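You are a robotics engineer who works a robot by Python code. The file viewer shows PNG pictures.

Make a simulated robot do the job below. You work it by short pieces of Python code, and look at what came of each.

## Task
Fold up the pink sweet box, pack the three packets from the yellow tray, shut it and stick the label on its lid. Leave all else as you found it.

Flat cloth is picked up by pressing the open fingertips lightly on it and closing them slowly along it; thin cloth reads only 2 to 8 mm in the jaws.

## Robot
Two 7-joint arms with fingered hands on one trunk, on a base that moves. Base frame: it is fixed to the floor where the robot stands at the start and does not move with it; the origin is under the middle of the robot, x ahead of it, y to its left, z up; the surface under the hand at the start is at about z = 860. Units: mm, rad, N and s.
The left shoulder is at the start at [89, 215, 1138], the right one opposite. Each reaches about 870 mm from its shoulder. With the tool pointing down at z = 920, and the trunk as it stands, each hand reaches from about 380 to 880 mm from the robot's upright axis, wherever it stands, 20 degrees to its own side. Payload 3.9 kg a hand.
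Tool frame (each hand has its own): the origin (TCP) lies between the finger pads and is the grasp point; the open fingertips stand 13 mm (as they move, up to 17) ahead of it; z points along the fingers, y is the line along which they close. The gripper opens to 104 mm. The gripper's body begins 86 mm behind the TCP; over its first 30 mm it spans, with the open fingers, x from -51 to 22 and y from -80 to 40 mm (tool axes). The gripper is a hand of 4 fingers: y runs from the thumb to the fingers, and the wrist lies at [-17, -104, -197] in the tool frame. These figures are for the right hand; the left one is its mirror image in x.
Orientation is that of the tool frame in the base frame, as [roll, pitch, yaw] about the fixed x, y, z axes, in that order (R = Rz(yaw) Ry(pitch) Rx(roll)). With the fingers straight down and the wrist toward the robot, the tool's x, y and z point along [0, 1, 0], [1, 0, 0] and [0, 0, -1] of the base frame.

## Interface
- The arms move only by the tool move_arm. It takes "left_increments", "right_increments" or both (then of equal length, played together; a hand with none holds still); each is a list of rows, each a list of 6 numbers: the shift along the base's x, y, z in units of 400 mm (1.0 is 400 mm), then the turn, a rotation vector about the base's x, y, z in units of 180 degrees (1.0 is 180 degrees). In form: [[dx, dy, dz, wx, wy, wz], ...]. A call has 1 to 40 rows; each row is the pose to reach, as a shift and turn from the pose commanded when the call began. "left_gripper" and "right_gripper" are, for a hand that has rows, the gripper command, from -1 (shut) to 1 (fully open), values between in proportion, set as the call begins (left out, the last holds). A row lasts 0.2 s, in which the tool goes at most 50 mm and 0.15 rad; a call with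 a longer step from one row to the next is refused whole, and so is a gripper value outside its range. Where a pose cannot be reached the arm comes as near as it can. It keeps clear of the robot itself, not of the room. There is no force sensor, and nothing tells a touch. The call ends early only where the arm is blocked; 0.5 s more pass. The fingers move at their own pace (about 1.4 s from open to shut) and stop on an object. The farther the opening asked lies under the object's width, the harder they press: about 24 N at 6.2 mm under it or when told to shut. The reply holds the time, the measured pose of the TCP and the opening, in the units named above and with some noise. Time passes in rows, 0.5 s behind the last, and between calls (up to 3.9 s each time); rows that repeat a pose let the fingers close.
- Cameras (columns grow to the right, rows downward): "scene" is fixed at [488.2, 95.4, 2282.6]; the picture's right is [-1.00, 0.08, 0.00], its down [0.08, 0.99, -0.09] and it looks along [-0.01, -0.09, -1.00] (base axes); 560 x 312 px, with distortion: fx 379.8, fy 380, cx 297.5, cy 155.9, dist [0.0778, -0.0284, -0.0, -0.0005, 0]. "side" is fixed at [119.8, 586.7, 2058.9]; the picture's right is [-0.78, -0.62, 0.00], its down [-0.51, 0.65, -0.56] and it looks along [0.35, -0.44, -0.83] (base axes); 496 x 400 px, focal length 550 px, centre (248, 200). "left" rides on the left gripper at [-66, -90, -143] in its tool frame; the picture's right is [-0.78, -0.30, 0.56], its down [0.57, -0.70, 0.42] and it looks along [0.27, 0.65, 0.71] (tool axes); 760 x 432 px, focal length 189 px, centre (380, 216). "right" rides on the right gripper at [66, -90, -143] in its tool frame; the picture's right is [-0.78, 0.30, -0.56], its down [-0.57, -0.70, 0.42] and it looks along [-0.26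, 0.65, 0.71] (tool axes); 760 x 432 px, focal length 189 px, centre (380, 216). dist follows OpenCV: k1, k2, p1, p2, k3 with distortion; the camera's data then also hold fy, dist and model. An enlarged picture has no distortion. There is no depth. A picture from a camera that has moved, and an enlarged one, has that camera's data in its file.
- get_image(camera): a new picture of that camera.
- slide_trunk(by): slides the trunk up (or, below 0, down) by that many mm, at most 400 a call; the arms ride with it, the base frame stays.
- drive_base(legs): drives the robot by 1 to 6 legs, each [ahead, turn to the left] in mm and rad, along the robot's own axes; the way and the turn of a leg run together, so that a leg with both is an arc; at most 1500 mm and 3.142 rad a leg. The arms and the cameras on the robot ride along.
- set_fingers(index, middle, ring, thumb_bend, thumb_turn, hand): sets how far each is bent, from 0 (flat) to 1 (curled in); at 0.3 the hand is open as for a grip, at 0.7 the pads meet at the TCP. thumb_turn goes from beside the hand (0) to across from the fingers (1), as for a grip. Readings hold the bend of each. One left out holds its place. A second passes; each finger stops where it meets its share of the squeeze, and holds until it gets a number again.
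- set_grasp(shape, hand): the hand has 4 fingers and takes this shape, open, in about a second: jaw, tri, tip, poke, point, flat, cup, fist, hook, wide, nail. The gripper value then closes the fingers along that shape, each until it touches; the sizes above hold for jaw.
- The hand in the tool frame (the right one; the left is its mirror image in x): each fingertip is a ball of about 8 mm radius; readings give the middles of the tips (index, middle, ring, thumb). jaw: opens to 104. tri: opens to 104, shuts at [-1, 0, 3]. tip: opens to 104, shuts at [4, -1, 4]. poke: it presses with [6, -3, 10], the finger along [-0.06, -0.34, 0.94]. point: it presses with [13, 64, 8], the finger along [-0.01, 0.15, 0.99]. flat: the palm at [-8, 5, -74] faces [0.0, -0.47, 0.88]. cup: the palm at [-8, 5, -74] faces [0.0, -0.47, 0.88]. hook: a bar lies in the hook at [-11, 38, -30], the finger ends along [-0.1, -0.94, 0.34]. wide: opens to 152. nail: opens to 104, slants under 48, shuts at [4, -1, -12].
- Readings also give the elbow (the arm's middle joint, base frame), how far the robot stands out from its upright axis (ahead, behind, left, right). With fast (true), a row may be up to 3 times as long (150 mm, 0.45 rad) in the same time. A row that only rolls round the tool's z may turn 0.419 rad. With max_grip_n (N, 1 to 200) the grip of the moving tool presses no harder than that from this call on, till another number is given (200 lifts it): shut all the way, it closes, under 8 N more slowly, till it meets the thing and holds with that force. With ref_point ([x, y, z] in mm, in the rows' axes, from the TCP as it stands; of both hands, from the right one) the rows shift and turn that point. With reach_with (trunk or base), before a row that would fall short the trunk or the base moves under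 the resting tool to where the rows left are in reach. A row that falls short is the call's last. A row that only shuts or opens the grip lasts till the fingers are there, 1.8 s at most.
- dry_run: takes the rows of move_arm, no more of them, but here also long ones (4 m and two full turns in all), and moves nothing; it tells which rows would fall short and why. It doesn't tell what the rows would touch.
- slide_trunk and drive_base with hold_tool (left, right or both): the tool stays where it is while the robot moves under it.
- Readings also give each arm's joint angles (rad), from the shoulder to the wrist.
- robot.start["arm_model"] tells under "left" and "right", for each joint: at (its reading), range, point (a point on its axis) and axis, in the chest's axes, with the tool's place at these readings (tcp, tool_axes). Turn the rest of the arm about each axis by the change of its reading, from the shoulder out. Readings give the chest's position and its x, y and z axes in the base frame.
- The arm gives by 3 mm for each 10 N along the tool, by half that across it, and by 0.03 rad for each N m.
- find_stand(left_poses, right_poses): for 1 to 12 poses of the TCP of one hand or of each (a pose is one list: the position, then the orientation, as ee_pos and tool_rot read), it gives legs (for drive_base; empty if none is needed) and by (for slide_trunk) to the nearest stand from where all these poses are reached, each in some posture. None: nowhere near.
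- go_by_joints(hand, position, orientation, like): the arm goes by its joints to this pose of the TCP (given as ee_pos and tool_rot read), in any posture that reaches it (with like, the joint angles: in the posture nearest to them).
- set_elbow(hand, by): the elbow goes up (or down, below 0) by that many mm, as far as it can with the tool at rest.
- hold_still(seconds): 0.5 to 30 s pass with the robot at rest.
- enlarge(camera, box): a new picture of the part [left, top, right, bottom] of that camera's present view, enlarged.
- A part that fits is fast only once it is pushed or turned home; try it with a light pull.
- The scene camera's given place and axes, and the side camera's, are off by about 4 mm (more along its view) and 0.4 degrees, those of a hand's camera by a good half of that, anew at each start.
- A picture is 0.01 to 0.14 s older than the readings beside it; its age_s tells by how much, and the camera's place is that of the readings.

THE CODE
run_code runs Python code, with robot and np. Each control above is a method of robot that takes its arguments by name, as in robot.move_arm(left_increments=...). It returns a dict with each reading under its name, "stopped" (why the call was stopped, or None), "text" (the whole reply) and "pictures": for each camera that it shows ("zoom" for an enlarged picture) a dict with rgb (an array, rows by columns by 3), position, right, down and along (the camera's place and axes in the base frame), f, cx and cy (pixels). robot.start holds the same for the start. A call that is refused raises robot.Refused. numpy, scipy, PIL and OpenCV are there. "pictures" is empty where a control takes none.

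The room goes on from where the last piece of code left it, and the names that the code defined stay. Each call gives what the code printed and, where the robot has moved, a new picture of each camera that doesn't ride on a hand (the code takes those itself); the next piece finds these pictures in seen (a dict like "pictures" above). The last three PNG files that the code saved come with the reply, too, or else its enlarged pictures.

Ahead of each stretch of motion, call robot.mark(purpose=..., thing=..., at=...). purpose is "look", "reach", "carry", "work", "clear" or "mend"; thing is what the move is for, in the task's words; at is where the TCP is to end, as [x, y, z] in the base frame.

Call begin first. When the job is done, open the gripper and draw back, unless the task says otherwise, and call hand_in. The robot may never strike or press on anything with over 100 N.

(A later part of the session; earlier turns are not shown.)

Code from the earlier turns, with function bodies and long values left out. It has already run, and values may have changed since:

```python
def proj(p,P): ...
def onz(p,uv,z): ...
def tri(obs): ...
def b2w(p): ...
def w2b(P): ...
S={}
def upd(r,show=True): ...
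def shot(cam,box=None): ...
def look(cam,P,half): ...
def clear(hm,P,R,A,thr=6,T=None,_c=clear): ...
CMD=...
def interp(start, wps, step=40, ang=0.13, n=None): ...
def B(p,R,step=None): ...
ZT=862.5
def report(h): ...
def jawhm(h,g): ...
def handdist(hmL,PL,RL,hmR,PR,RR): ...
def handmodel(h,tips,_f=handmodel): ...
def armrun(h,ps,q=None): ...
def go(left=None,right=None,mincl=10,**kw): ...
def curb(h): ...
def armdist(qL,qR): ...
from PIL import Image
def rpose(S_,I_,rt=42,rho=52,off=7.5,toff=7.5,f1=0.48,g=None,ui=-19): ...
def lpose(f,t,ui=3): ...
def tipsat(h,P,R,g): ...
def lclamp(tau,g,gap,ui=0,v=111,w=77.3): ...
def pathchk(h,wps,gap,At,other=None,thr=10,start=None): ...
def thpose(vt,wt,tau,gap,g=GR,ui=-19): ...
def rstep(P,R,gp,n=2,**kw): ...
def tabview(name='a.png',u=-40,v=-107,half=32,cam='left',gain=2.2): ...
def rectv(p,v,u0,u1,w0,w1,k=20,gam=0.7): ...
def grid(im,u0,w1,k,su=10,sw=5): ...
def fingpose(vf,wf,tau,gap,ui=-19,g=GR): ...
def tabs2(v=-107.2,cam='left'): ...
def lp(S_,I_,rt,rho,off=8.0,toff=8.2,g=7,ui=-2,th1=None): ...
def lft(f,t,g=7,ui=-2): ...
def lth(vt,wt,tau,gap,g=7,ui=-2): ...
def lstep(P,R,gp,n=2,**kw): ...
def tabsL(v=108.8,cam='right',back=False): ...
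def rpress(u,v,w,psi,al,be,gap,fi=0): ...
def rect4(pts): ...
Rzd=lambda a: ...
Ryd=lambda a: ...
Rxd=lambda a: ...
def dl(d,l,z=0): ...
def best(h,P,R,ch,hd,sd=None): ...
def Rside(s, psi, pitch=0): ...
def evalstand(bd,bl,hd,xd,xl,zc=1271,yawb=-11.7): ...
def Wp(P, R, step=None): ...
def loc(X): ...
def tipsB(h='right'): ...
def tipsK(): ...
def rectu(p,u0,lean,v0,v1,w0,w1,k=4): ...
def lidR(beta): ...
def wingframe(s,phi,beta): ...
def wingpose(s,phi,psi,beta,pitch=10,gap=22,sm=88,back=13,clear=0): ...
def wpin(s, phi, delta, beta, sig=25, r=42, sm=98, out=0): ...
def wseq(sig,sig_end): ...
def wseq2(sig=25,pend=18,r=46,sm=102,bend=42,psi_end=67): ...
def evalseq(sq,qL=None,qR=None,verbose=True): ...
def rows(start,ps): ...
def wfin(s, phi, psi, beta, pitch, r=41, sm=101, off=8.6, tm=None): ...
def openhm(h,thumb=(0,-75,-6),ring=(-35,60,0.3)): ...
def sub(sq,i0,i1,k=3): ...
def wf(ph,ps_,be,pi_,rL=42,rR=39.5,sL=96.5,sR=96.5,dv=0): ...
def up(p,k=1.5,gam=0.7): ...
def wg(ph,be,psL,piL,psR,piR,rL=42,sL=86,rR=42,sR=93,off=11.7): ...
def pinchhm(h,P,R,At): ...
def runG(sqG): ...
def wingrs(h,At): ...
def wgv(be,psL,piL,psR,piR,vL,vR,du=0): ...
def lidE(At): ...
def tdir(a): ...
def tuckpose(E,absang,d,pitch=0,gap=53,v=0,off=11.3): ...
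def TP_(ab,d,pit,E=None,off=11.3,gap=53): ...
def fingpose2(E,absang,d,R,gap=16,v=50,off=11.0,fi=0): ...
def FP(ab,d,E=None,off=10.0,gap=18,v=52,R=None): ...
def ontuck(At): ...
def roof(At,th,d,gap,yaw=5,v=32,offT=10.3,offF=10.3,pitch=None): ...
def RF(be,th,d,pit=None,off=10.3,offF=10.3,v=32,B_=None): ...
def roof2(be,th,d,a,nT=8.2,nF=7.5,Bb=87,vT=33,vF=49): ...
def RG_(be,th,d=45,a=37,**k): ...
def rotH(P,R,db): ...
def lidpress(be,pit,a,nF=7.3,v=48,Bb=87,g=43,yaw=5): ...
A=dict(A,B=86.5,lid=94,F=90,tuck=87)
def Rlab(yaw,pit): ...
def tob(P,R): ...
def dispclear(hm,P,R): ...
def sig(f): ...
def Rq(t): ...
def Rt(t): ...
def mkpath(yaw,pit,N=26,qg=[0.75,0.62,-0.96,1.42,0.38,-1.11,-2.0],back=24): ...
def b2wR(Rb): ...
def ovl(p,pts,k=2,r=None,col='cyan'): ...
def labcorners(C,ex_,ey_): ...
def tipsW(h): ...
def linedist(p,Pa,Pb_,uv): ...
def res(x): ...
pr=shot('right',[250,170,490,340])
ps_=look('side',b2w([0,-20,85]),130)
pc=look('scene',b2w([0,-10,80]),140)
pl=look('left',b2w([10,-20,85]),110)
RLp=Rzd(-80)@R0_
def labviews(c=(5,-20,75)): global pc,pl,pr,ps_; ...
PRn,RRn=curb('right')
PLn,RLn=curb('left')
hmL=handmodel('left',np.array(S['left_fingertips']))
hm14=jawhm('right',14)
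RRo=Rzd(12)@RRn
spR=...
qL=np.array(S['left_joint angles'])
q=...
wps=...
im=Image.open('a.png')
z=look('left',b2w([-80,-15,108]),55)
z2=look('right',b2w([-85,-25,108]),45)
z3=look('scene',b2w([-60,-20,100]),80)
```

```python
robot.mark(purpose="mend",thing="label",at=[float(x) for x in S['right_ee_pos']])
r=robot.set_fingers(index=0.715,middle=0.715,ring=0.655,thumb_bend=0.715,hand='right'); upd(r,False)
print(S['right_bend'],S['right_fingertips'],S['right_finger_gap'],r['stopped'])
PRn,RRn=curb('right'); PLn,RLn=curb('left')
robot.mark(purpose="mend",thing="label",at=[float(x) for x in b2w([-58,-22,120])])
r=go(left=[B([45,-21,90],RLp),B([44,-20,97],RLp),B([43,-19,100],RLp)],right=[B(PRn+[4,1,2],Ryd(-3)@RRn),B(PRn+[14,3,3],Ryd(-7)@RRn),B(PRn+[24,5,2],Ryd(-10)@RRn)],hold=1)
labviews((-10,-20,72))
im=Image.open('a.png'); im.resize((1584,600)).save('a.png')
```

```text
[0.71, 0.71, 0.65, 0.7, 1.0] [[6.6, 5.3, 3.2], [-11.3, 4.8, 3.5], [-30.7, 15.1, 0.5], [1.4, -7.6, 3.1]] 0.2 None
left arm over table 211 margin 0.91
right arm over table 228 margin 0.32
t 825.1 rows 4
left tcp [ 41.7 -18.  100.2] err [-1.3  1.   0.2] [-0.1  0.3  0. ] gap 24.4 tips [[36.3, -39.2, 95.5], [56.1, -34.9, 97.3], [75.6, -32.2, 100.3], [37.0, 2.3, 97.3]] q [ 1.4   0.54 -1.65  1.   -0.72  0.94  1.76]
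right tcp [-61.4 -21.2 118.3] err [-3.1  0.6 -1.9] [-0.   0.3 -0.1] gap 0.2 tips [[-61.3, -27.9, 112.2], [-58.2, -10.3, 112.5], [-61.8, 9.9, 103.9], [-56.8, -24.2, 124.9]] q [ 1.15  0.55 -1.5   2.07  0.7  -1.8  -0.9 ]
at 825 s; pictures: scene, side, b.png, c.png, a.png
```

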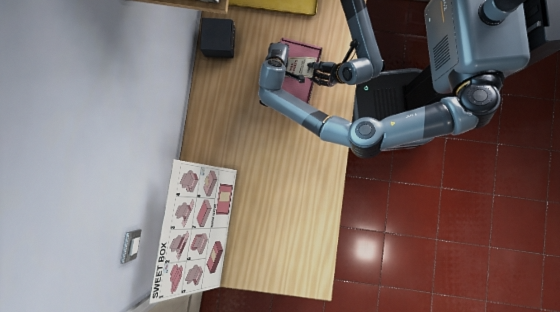

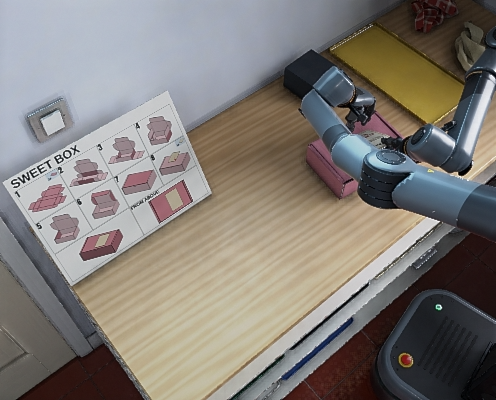

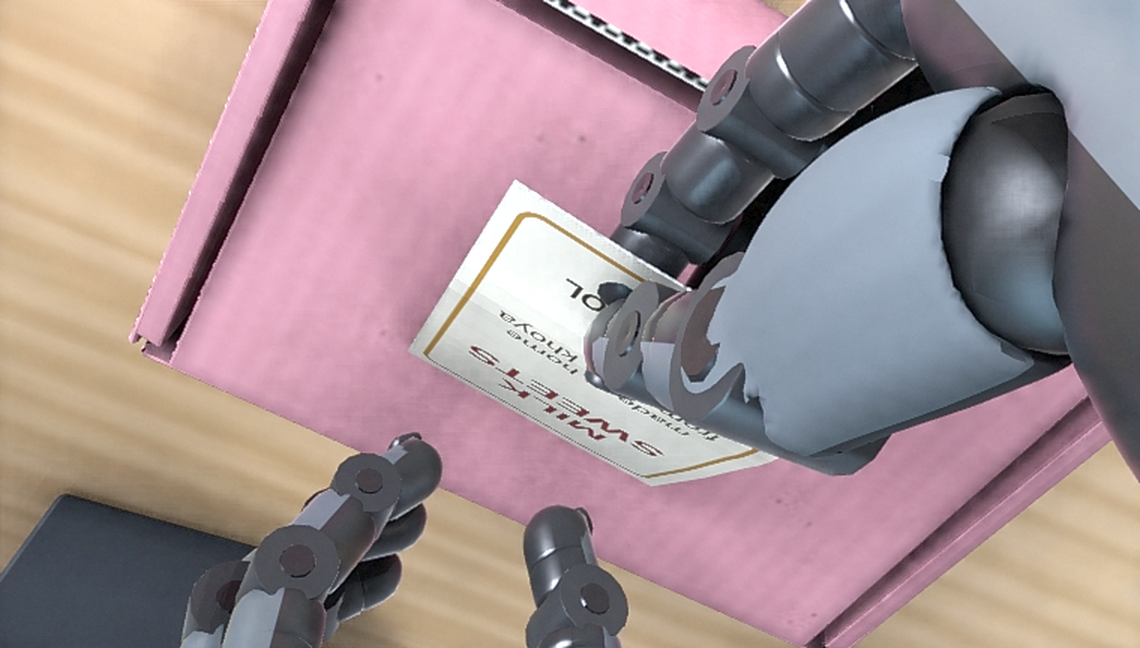

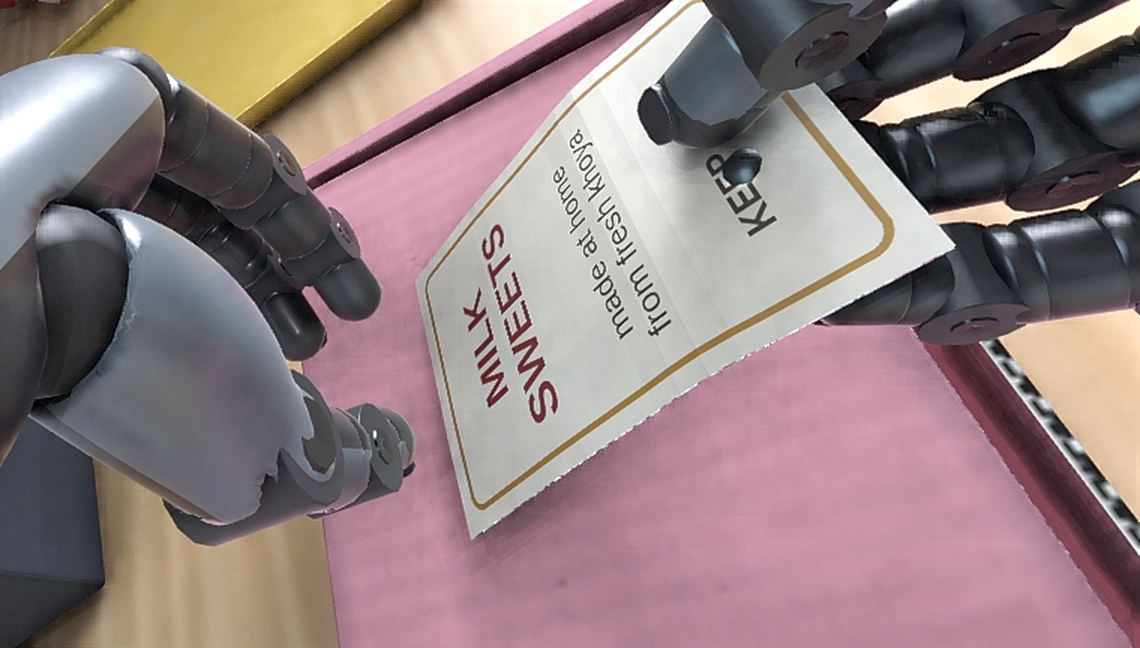

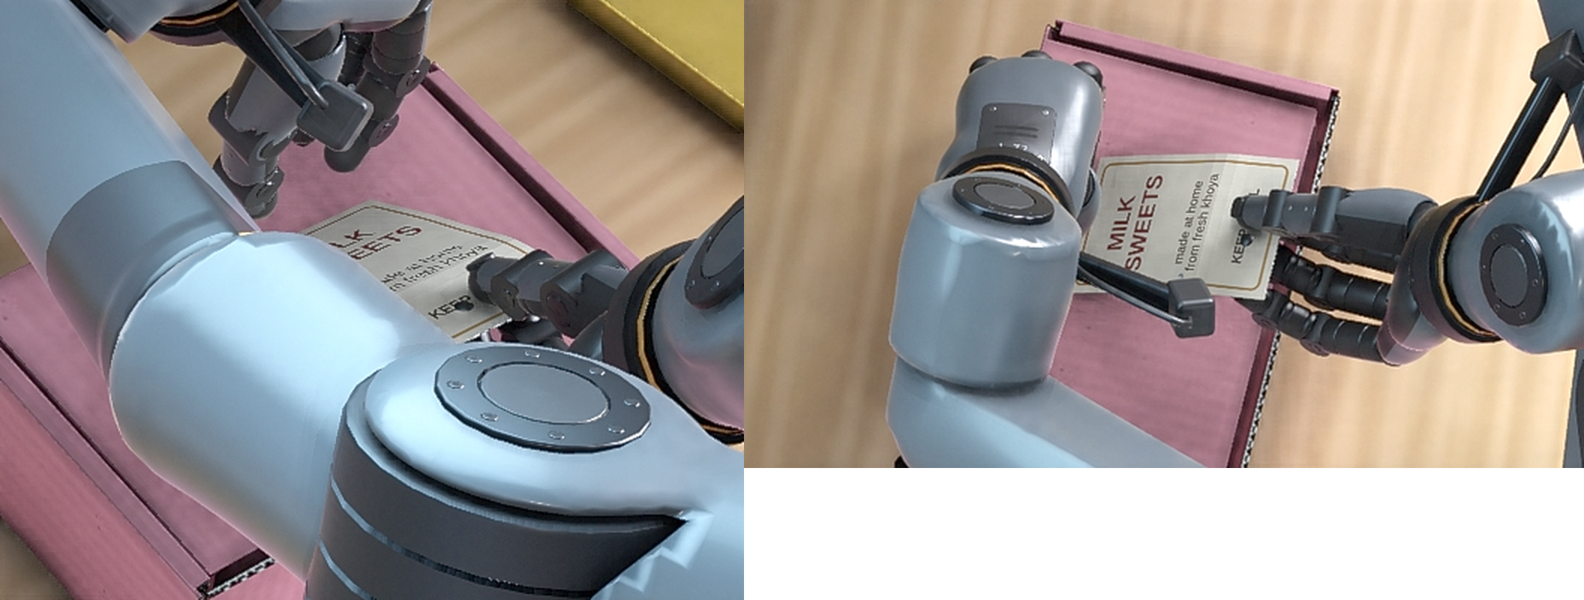

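```python
def oz(p,uv,k,w): return w2b(onz(p,np.array(uv)/k,ZT+w)).round(1)
for nm,uv in (('lid back R',(170,366)),('lid back L',(808,645)),('FR',(409,349)),('FL',(650,486))): print('R',nm,oz(pr,uv,1.5,66.5))
for nm,uv in (('FL',(471,540)),('FR',(416,283)),('back',(304,370)),('back',(323,520)),('back',(338,645))): print('L',nm,oz(pl,uv,1.5,66.5))
for nm,uv in (('front',(915,330)),('front',(1120,640))): print('L',nm,oz(pl,uv,1.5,62))
for nm,uv,w in (('lidBR',(300,38),66),('lidFR',(572,108),60),('FR',(357,157),67),('oFR',(595,91),71),('oF',(503,460),71)): print('S',nm,oz(pc,uv,1.5,w))
for nm,a,b in (('FL',(471,540),(650,486)),('FR',(416,283),(409,349))):
    X,e=tri([(pl,np.array(a)/1.5),(pr,np.array(b)/1.5)]); print(nm,w2b(X).round(1),e)
pw=look('scene',b2w([0,0,70]),170); up(pw,2).save('a.png'); pw2=shot('right'); up(pw2,1.5).save('b.png'); pw3=shot('left'); up(pw3,1.5).save('c.png')
```

```text
R lid back R [  70.8 -104.1   66.5]
R lid back L [ 69.5 104.8  66.5]
R FR [ 26.6 -51.   66.5]
R FL [35.1 27.5 66.5]
L FL [32.3 19.  66.5]
L FR [ 29.4 -54.3  66.5]
L back [ 73.2 -43.   66.5]
L back [73.7  2.6 66.5]
L back [74.3 33.1 66.5]
L front [-72.4   5.1  62. ]
L front [-70.5  61.2  62. ]
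S lidBR [  77.  -108.6   66. ]
S lidFR [ -68.3 -108.5   60. ]
S FR [ 32.9 -53.9  67. ]
S oFR [ -78.  -115.9   71. ]
S oF [-77.8  83.5  71. ]
FL [27.3 22.2 75.3] [1.68 1.68]
FR [ 27.5 -51.9  67.7] [1.76 1.76]
at 825 s; pictures: a.png, b.png, c.png
```

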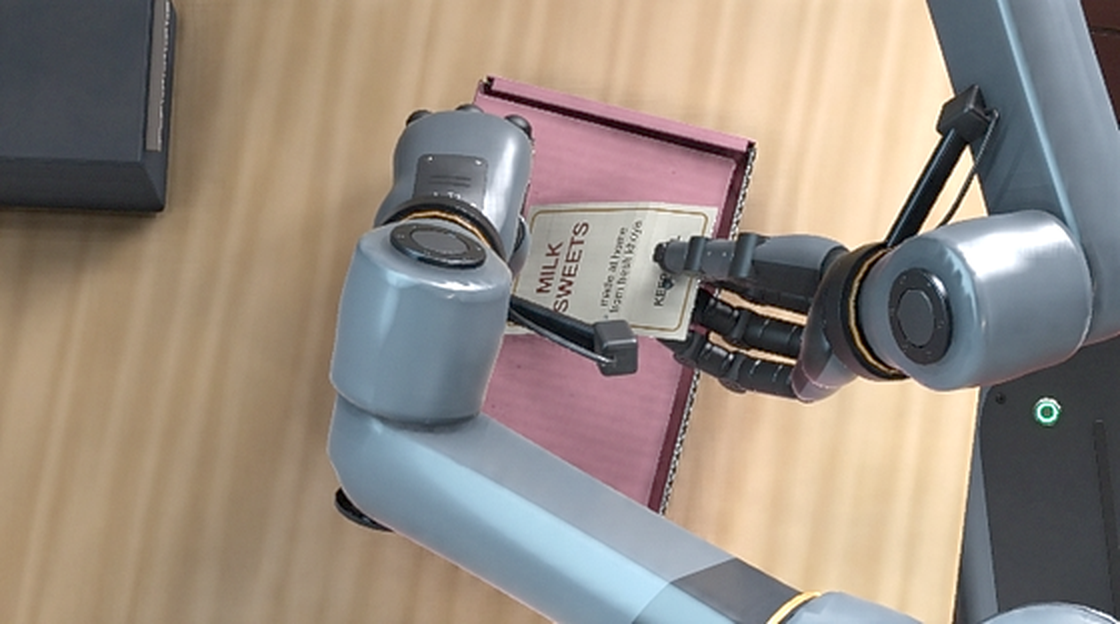

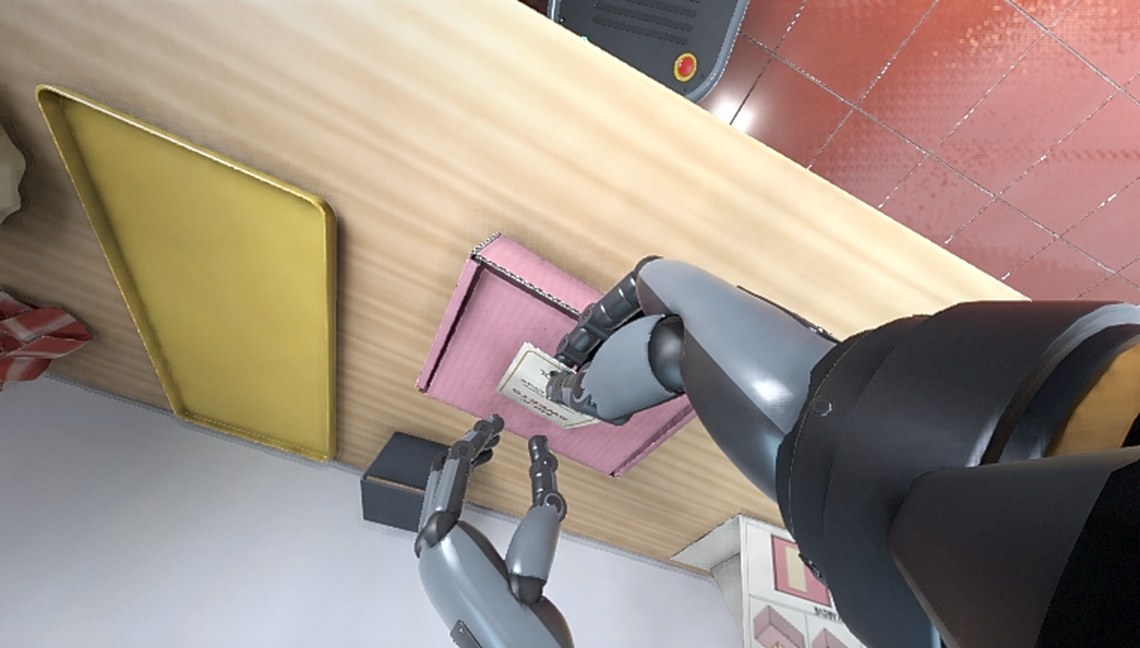

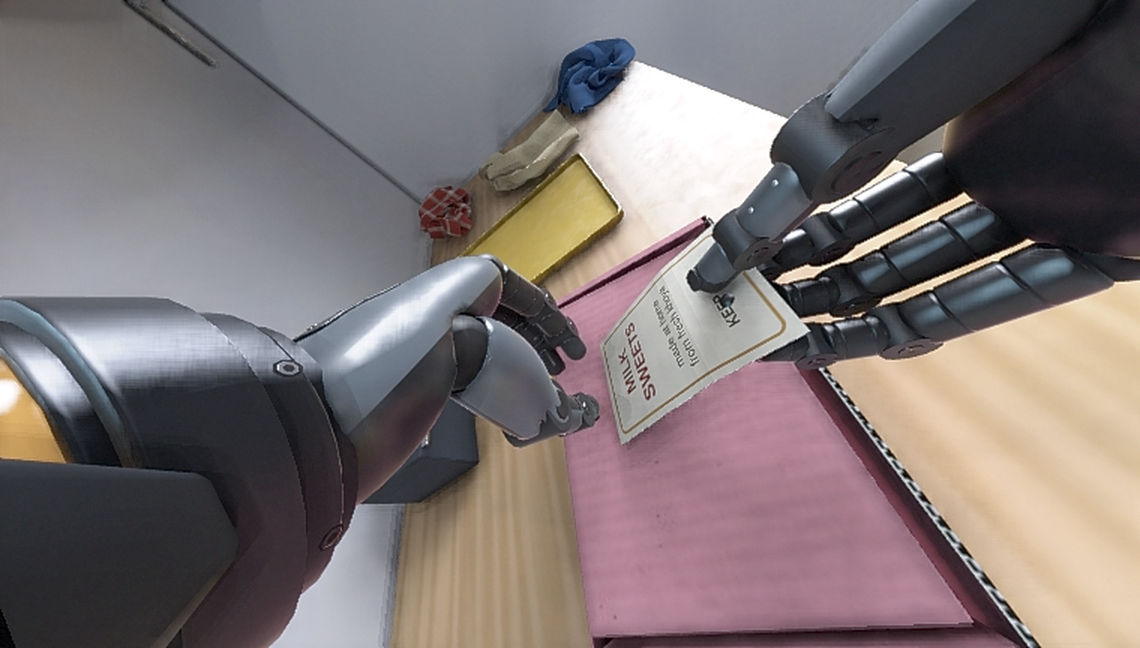

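```python
PRn,RRn=curb('right')
Rf=Rxd(-3)@Ryd(10)@RRn
Pf=np.array([-37.5,-24.5,102.5])
hmR=handmodel('right',np.array(S['right_fingertips'])); print(clear(hmR,Pf+[-3.2+2.7,0,-2.2],Rf,A,12))
robot.mark(purpose="carry",thing="label",at=[float(x) for x in b2w(Pf)])
r=go(right=[B(PRn+[9,-1,-2],Rxd(-1.5)@RRn),B(PRn+[17,-2,-6],Rxd(-3)@Ryd(2)@RRn),B(Pf+[0.5,0,5],Rxd(-3)@Ryd(6)@RRn),B(Pf,Rf)],hold=1)
labviews((10,-20,72))
im=Image.open('a.png'); im.resize((1584,600)).save('a.png')
```

```text
{'ring1-F': 9.4, 'ring2-F': 6.0, 'ring3-F': 11.2, 'ring2-lid': 4.5, 'ring3-lid': 6.4, 'ring2-tuck': 6.0, 'ring3-tuck': 8.5}
right arm over table 223 margin 0.3
t 826.4 rows 5
right tcp [-41.2 -23.8 100.7] err [-3.7  0.7 -1.8] [ 0.4  0.1 -0.2] gap 0.2 tips [[-42.2, -30.8, 95.0], [-39.1, -13.2, 94.0], [-44.0, 6.6, 85.2], [-35.6, -26.5, 106.5]] q [ 1.13  0.57 -1.41  1.98  0.87 -1.73 -1.04]
at 826 s; pictures: scene, side, b.png, c.png, a.png
```

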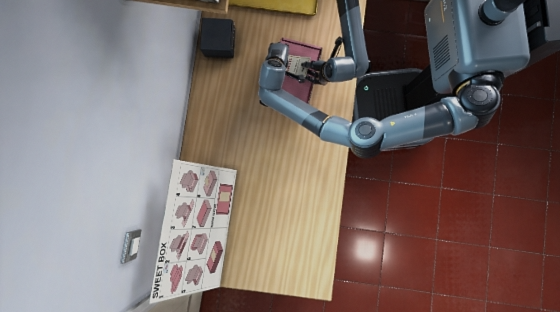

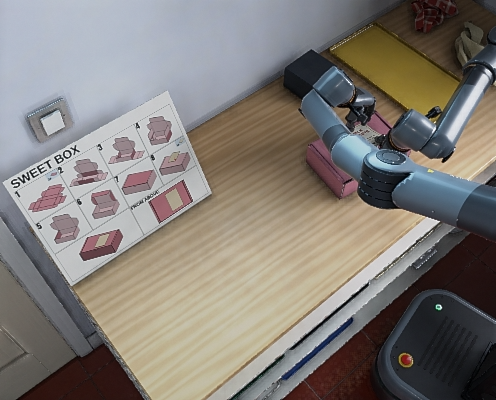

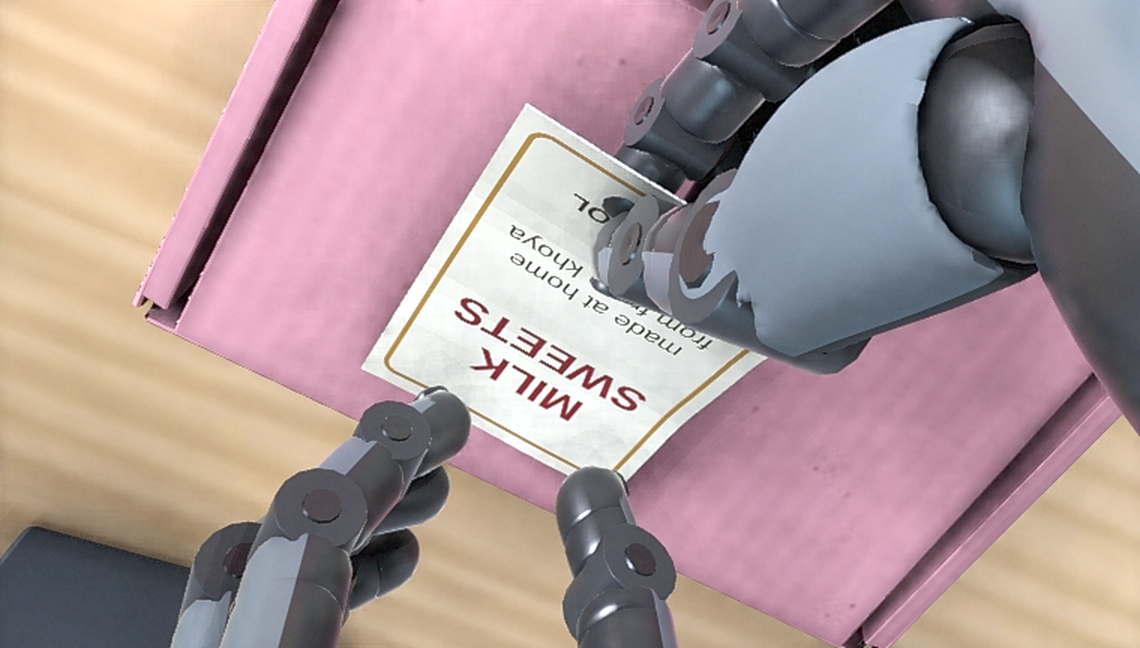

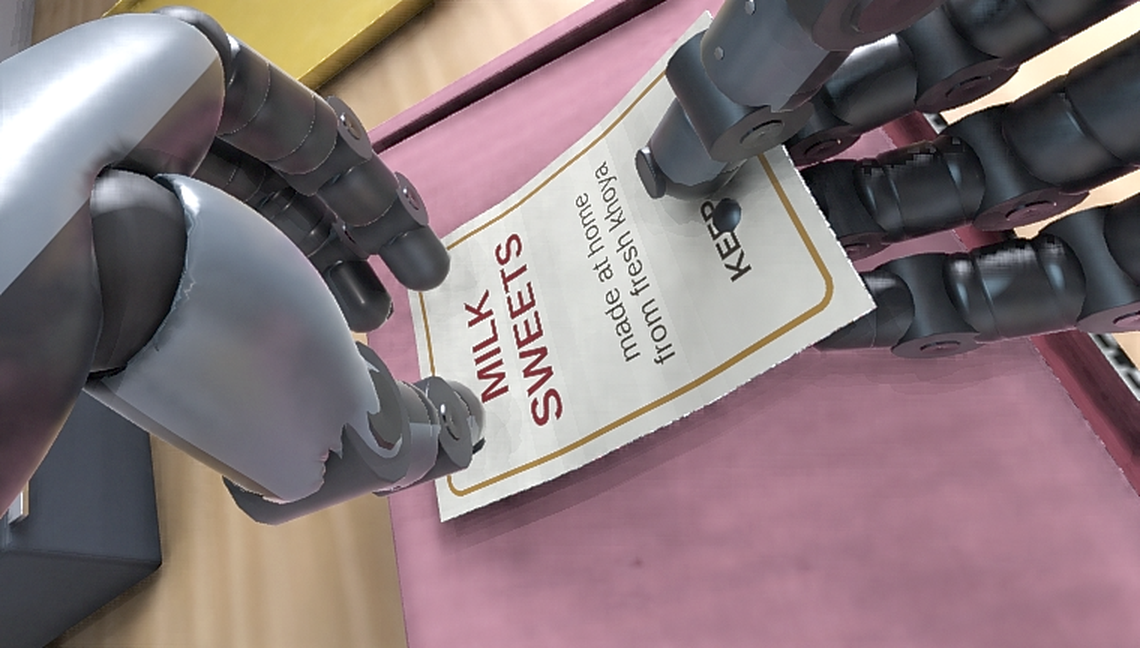

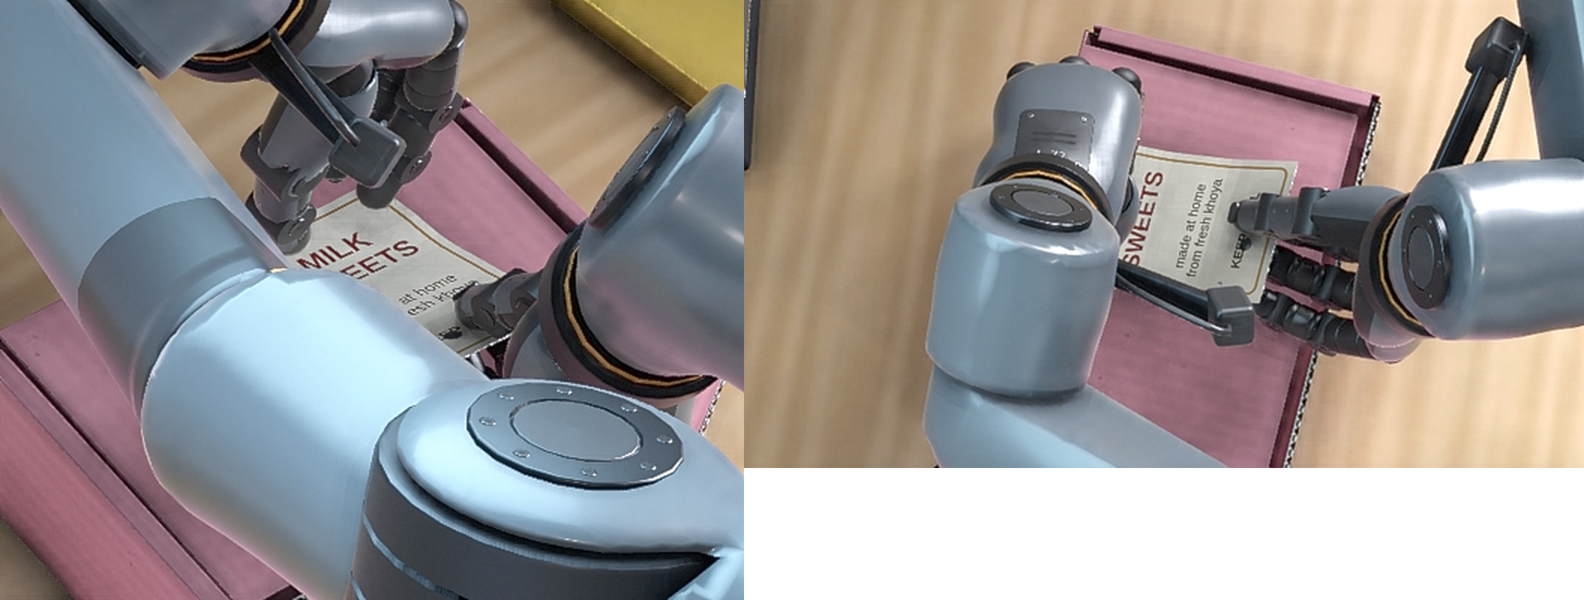

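```python
for nm,uv in (('lid back R',(175,333)),('lid back L',(842,645)),('FR',(361,369)),('far',(562,478)),('left',(632,476))): print('R',nm,oz(pr,uv,1.5,66.5))
for nm,uv in (('FL',(441,522)),('far',(409,292)),('right',(445,236)),('back',(388,495)),('back',(408,645))): print('L',nm,oz(pl,uv,1.5,66.5))
X=tipsW('left'); print(w2b(X).round(1)); print([ (proj(pr,x)[0]*1.5).round() for x in X])
```

```text
R lid back R [  70.3 -104.9   66.5]
R lid back L [ 70.3 103.6  66.5]
R FR [ 54.9 -58.9  66.5]
R far [58.9  3.4 66.5]
R left [48.  19.2 66.5]
L FL [59.4 12.7 66.5]
L far [ 56.7 -52.8  66.5]
L right [ 41.1 -65.4  66.5]
L back [73.9  1.9 66.5]
L back [74.  36.9 66.5]
[[ 36.1 -39.5  95. ]
 [ 55.8 -35.4  96.8]
 [ 75.4 -32.7  99.9]
 [ 36.8   1.9  96.8]]
[array([428., 433.]), array([406., 503.]), array([378., 571.]), array([583., 516.])]
at 826 s; pictures: none, as the robot has not moved
```

```python
sc=lambda x,y:(pc,np.array([x-744,y])/1.5); sd=lambda x,y:(ps_,np.array([x,y])/1.5); Lc=lambda x,y:(pl,np.array([x,y])/1.5); Rc_=lambda x,y:(pr,np.array([x,y])/1.5)
for nm,o in (('NL',[Lc(875,309),sc(1262,303)]),('NR',[Lc(709,11),Rc_(526,103)]),('NRs',[Lc(709,11),sc(1298,161)]),('NRrs',[Rc_(526,103),sc(1298,161)])):
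    X,e=tri(o); print(nm,w2b(X).round(1),e)
for w in (66.5,68.5,70.5): print(w,oz(pl,(441,522),1.5,w),oz(pr,(632,476),1.5,w),oz(pr,(562,478),1.5,w),'|',oz(pr,(361,369),1.5,w),oz(pl,(445,236),1.5,w),oz(pl,(409,292),1.5,w))
```

```text
NL [-47.6  18.2 121. ] [0.11 0.11]
NR [-51.7 -60.  104.3] [1.66 1.66]
NRs [-48.7 -60.  106.4] [1.61 1.61]
NRrs [-48.7 -60.8  99.2] [2.77 2.77]
66.5 [59.4 12.7 66.5] [48.  19.2 66.5] [58.9  3.4 66.5] | [ 54.9 -58.9  66.5] [ 41.1 -65.4  66.5] [ 56.7 -52.8  66.5]
68.5 [58.2 13.2 68.5] [46.2 18.3 68.5] [57.   2.6 68.5] | [ 53.  -59.   68.5] [ 40.2 -63.9  68.5] [ 55.6 -51.5  68.5]
70.5 [57.1 13.7 70.5] [44.3 17.4 70.5] [55.   1.9 70.5] | [ 51.1 -59.   70.5] [ 39.2 -62.5  70.5] [ 54.6 -50.2  70.5]
at 826 s; pictures: none, as the robot has not moved
```

```python
PRn,RRn=curb('right'); Pf=PRn+[1,2.5,-0.5]; Rf=Rzd(1.0)@RRn
robot.mark(purpose="work",thing="label",at=[float(x) for x in b2w([38,-18,81])])
r=go(left=[B([41,-19.5,95],RLp),B([40.5,-19.5,90],RLp),B([40,-19.5,85],RLp),B([40,-19.5,81.5],RLp),B([40,-19.5,79],RLp)],right=[B(Pf,Rf)]*5,lg=5,hold=2)
print(S['left_fingertips'])
pl0=look('left',b2w((10,-20,72)),80); up(pl0,1.5).save('a.png')
r=go(left=[B([40,-19.5,79],RLp)],lg=37,hold=3)
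print(S['left_fingertips'])
pl=look('left',b2w((10,-20,72)),80); pr=look('right',b2w((10,-20,72)),80); up(pr,1.5).save('b.png'); up(pl,1.5).save('c.png')
```

```text
left arm over table 200 margin 0.91
right arm over table 233 margin 0.37
t 828.3 rows 7
left tcp [ 38.8 -19.1  81. ] err [-1.2  0.4  2. ] [-0.2  0.2  0. ] gap 4.3 tips [[32.3, -30.1, 77.4], [51.6, -26.6, 77.1], [71.1, -24.7, 80.9], [37.1, -9.5, 78.1]] q [ 1.37  0.52 -1.65  0.98 -0.72  0.92  1.74]
right tcp [-38.8 -22.3 100.9] err [-2.3 -0.3 -1.1] [-0.2 -0.1 -0.2] gap 2.4 tips [[-41.1, -30.1, 92.8], [-36.5, -12.8, 93.9], [-42.1, 7.8, 85.1], [-34.6, -23.6, 107.4]] q [ 1.14  0.56 -1.42  1.97  0.87 -1.72 -1.06]
[[-8.3, 9.7, 3.7], [11.3, 9.6, 3.9], [30.8, 11.1, 0.0], [0.0, -9.8, 2.9]]
left arm over table 200 margin 0.92
t 830.1 rows 4
left tcp [ 37.5 -19.3  79. ] err [-2.5  0.2 -0. ] [-0.2  0.1 -0.1] gap 27.4 tips [[31.5, -35.8, 77.0], [52.0, -37.7, 76.9], [73.2, -40.4, 79.1], [35.0, -12.8, 81.3]] q [ 1.36  0.52 -1.65  0.98 -0.72  0.92  1.74]
[[-8.7, 15.3, 2.1], [11.1, 20.7, 2.1], [31.5, 27.0, -0.1], [-1.3, -6.8, -2.3]]
at 830 s; pictures: scene, side, a.png, b.png, c.png
```

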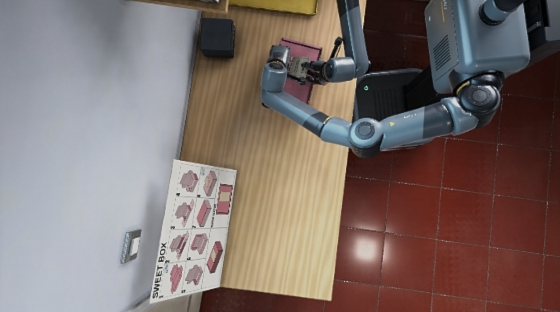

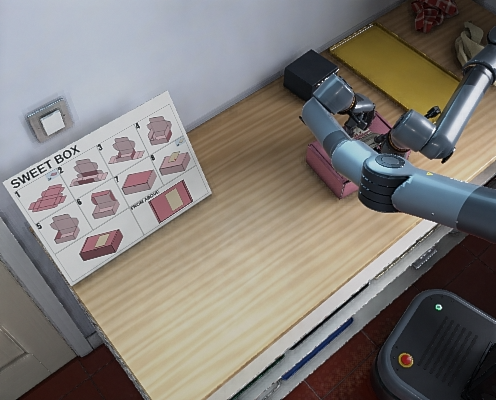

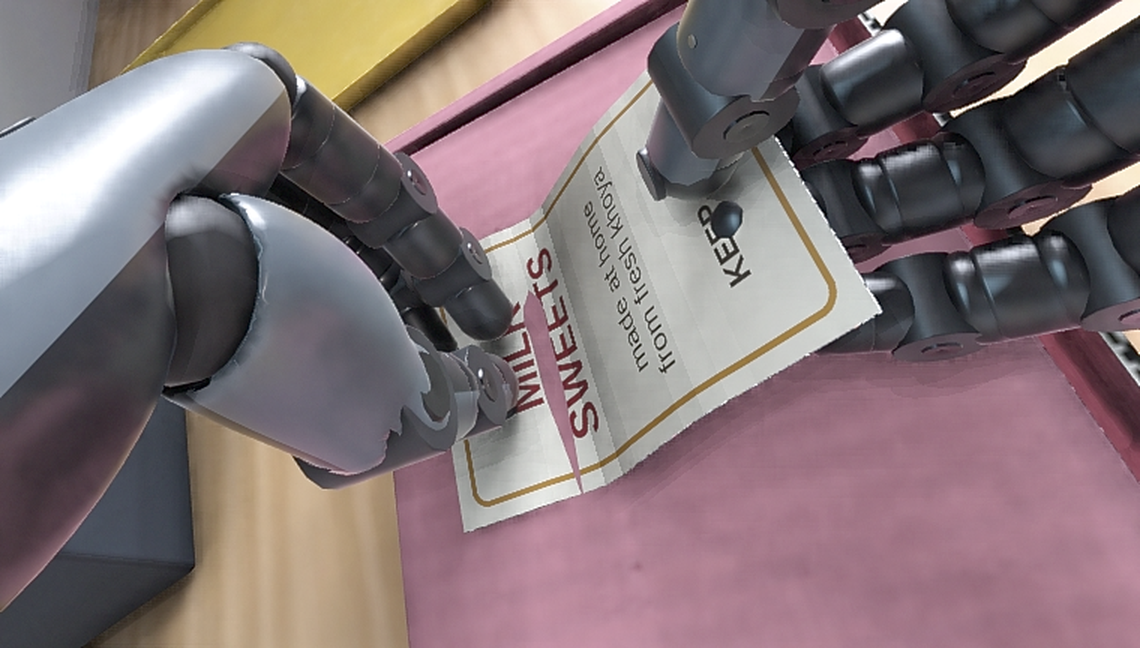

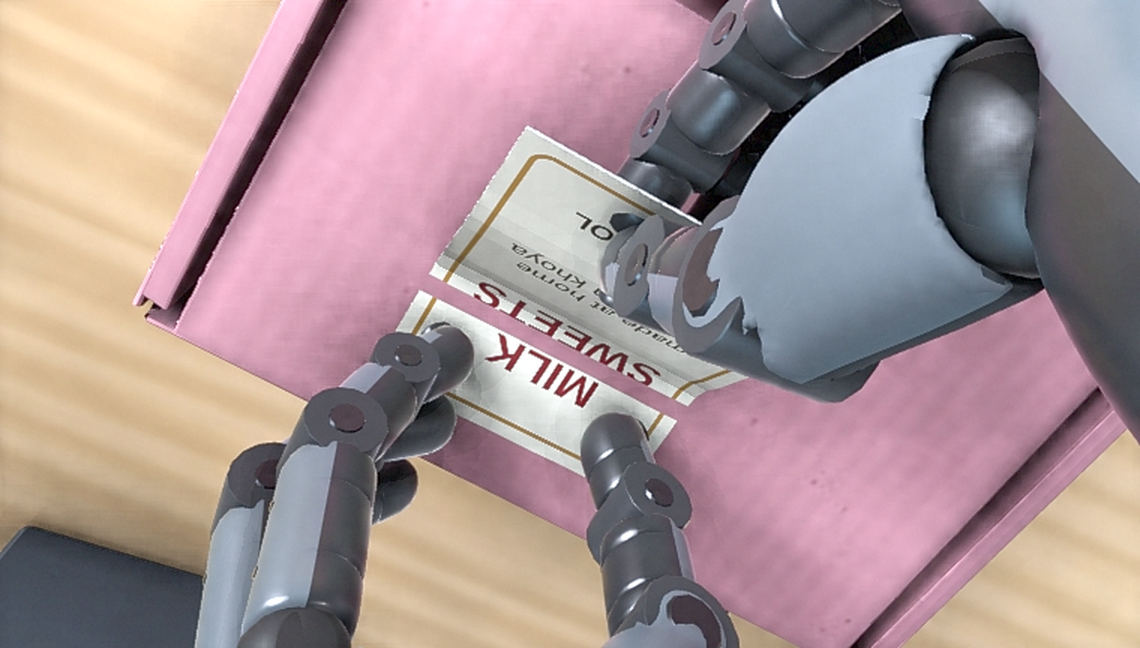

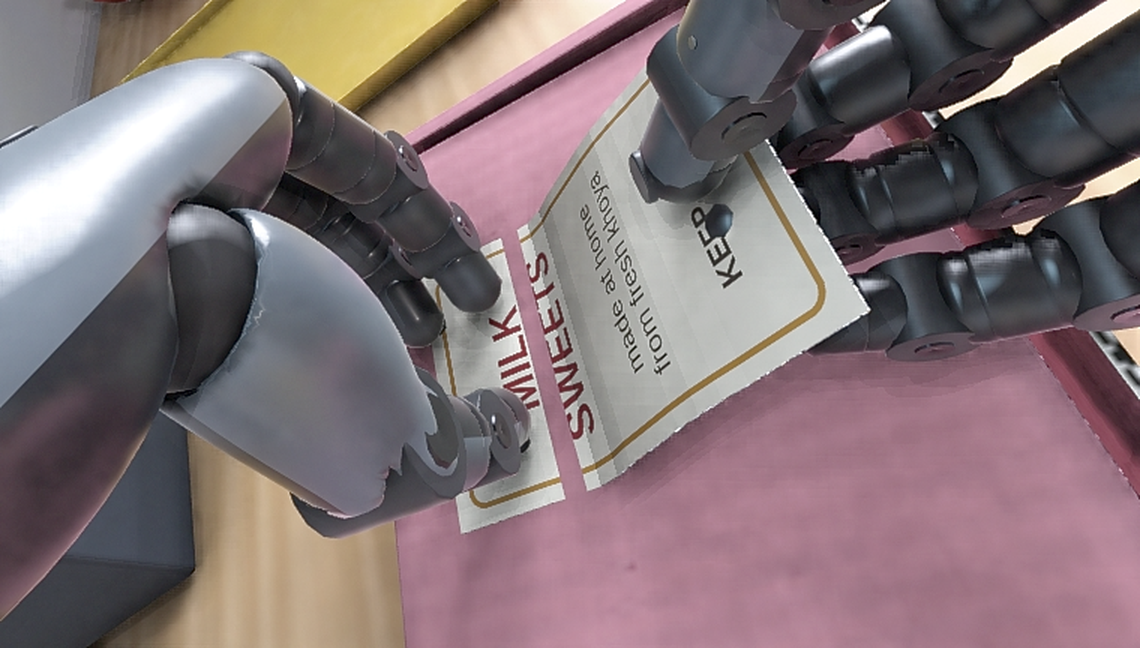

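```python
robot.mark(purpose="work",thing="label",at=[float(x) for x in b2w([38,-19,90])])
r=go(left=[B([40,-19.5,85],RLp),B([39,-19.5,91],RLp)],hold=1)
report('right'); print(S['left_fingertips'],S['right_fingertips'])
pl=look('left',b2w((10,-20,72)),80); pr=look('right',b2w((10,-20,72)),80); up(pr,1.5).save('b.png'); up(pl,1.5).save('c.png')
z=look('left',b2w((25,15,68)),35); up(z,1.5).save('a.png')
```

```text
left arm over table 206 margin 0.93
t 831.3 rows 3
left tcp [ 36.6 -17.2  88.9] err [-2.4  2.3 -2.1] [-0.2  0.3 -0.1] gap 37.4 tips [[32.5, -44.8, 84.6], [51.9, -42.0, 85.0], [72.3, -38.4, 88.9], [32.1, 9.2, 85.9]] q [ 1.38  0.55 -1.65  1.01 -0.73  0.92  1.76]
right tcp [-38.9 -22.2 101.3] err [-2.4 -0.2 -0.7] [-0.1 -0.1 -0.2] gap 0.1 tips [[-39.9, -29.7, 96.4], [-37.4, -11.5, 93.9], [-42.1, 8.0, 85.6], [-32.9, -23.5, 107.4]] q [ 1.14  0.56 -1.42  1.97  0.87 -1.73 -1.06]
[[-8.8, 26.4, 4.4], [10.8, 27.0, 3.9], [31.5, 27.0, -0.1], [0.1, -26.8, 2.9]] [[7.1, 4.8, 2.8], [-11.4, 5.6, 3.3], [-30.7, 15.1, 0.5], [1.0, -8.3, 2.2]]
at 831 s; pictures: scene, side, b.png, c.png, a.png
```

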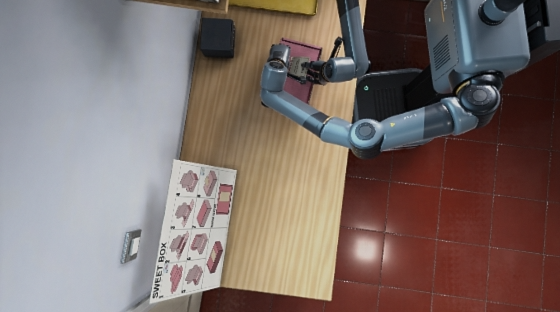

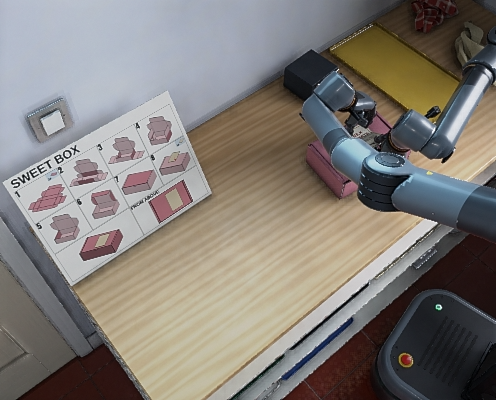

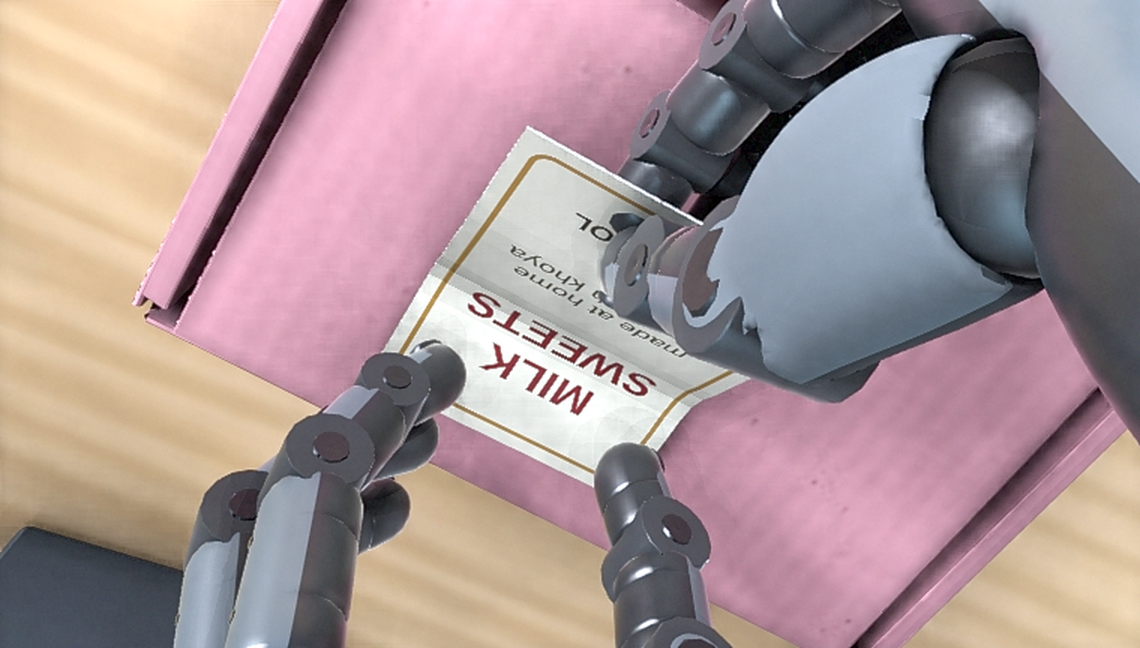

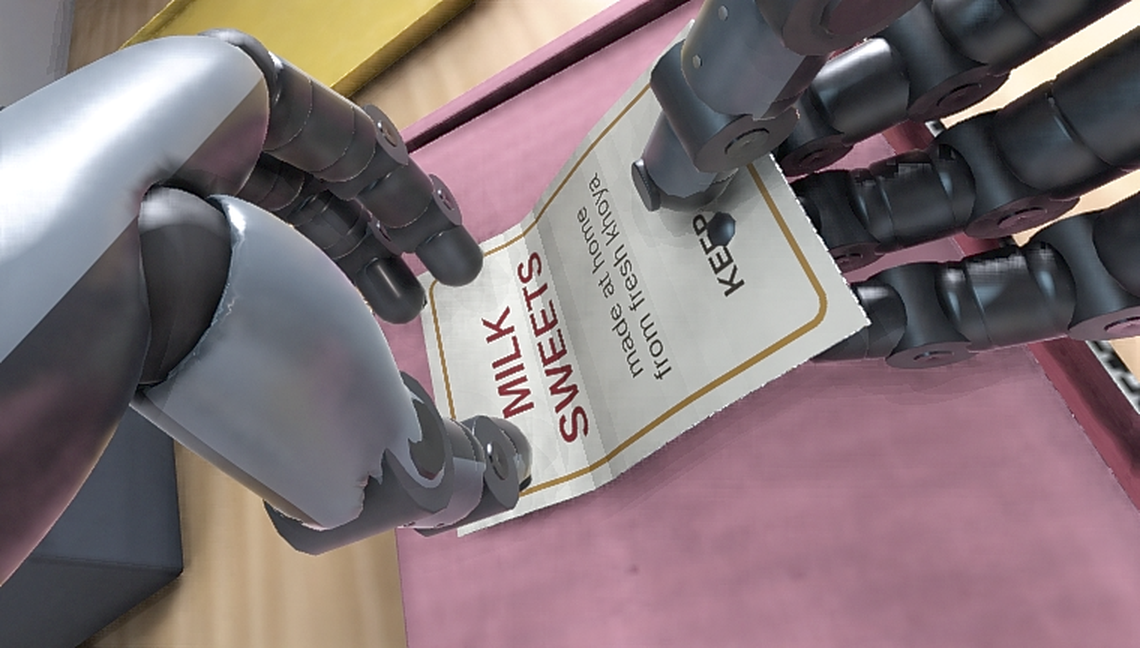

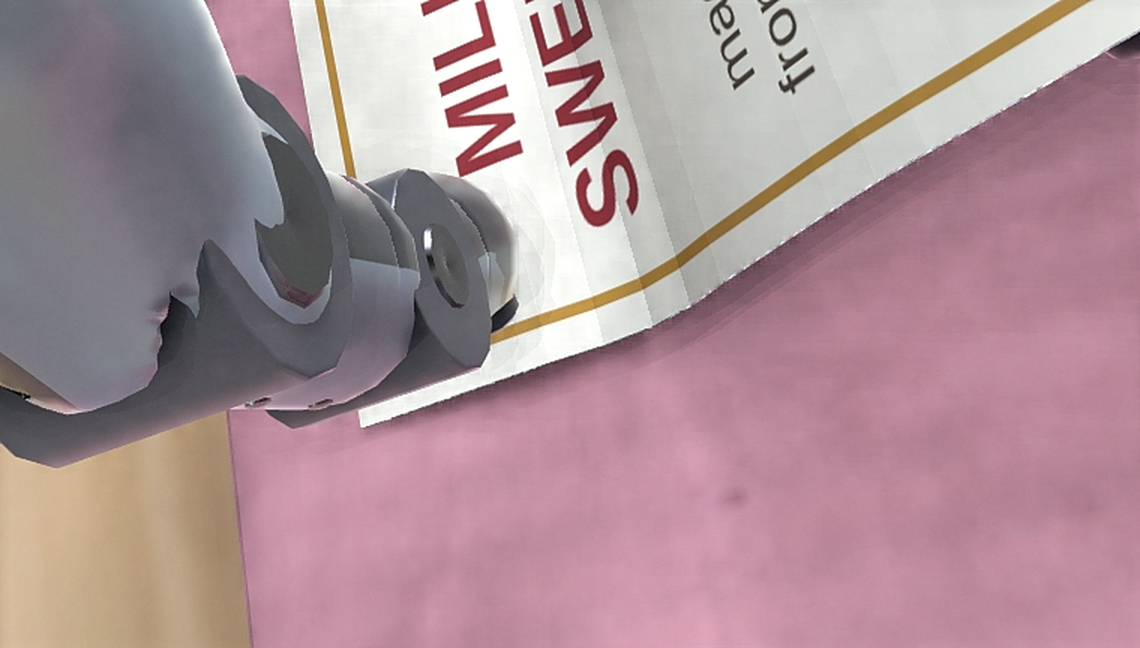

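```python
robot.mark(purpose="work",thing="label",at=[float(x) for x in b2w([38,-19,81])])
r=go(left=[B([40.5,-20.5,85],RLp),B([41,-21,81.5],RLp),B([41,-21,79],RLp)],hold=2)
robot.mark(purpose="clear",thing="label",at=[float(x) for x in b2w([-48,-22,102])])
r=robot.set_fingers(thumb_bend=0.55,hand='right'); upd(r,False); print(S['right_bend'],S['right_fingertips'])
pl0=look('left',b2w((0,-20,76)),80); up(pl0,1.5).save('a.png')
PRn,RRn=curb('right')
r=go(right=[B(PRn+[-3,0,0],RRn),B(PRn+[-7,0,0.5],RRn)],hold=1)
report('left'); print(S['left_fingertips'],S['right_fingertips'])
pl=look('left',b2w((0,-20,76)),80); pr=look('right',b2w((0,-20,76)),80); up(pr,1.5).save('b.png'); up(pl,1.5).save('c.png')
```

```text
left arm over table 200 margin 0.91
t 832.4 rows 5
left tcp [ 38.9 -20.4  80.1] err [-2.1  0.6  1.1] [-0.3  0.1 -0.1] gap 37.7 tips [[34.8, -47.9, 75.9], [54.5, -43.9, 75.9], [74.6, -41.6, 80.3], [33.7, 6.3, 77.2]] q [ 1.37  0.52 -1.65  0.98 -0.72  0.92  1.74]
[0.71, 0.7, 0.65, 0.6, 1.0] [[7.2, 5.8, 3.6], [-11.7, 6.0, 4.5], [-30.7, 15.1, 0.5], [-2.1, -29.4, 2.0]]
right arm over table 233 margin 0.36
t 834.7 rows 3
right tcp [-46.  -23.2 100.2] err [-2.5 -1.2 -2.3] [-0.2 -0.1 -0.2] gap 20.1 tips [[-48.5, -30.8, 94.7], [-43.7, -12.4, 91.8], [-49.2, 7.0, 84.4], [-29.0, -21.3, 124.3]] q [ 1.14  0.56 -1.42  1.98  0.87 -1.74 -1.04]
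left tcp [ 38.7 -20.2  80.1] err [-2.3  0.8  1.1] [-0.3  0.1 -0.1] gap 37.1 tips [[34.6, -47.8, 75.9], [54.3, -43.7, 75.8], [74.4, -41.4, 80.3], [33.6, 6.5, 77.1]] q [ 1.37  0.52 -1.65  0.98 -0.72  0.92  1.74]
[[-8.8, 26.4, 4.4], [11.3, 25.8, 4.4], [31.5, 27.0, -0.1], [-0.4, -27.2, 2.9]] [[7.4, 6.0, 1.8], [-11.7, 6.0, 4.5], [-30.7, 15.1, 0.5], [-2.1, -29.4, 2.0]]
at 835 s; pictures: scene, side, a.png, b.png, c.png
```

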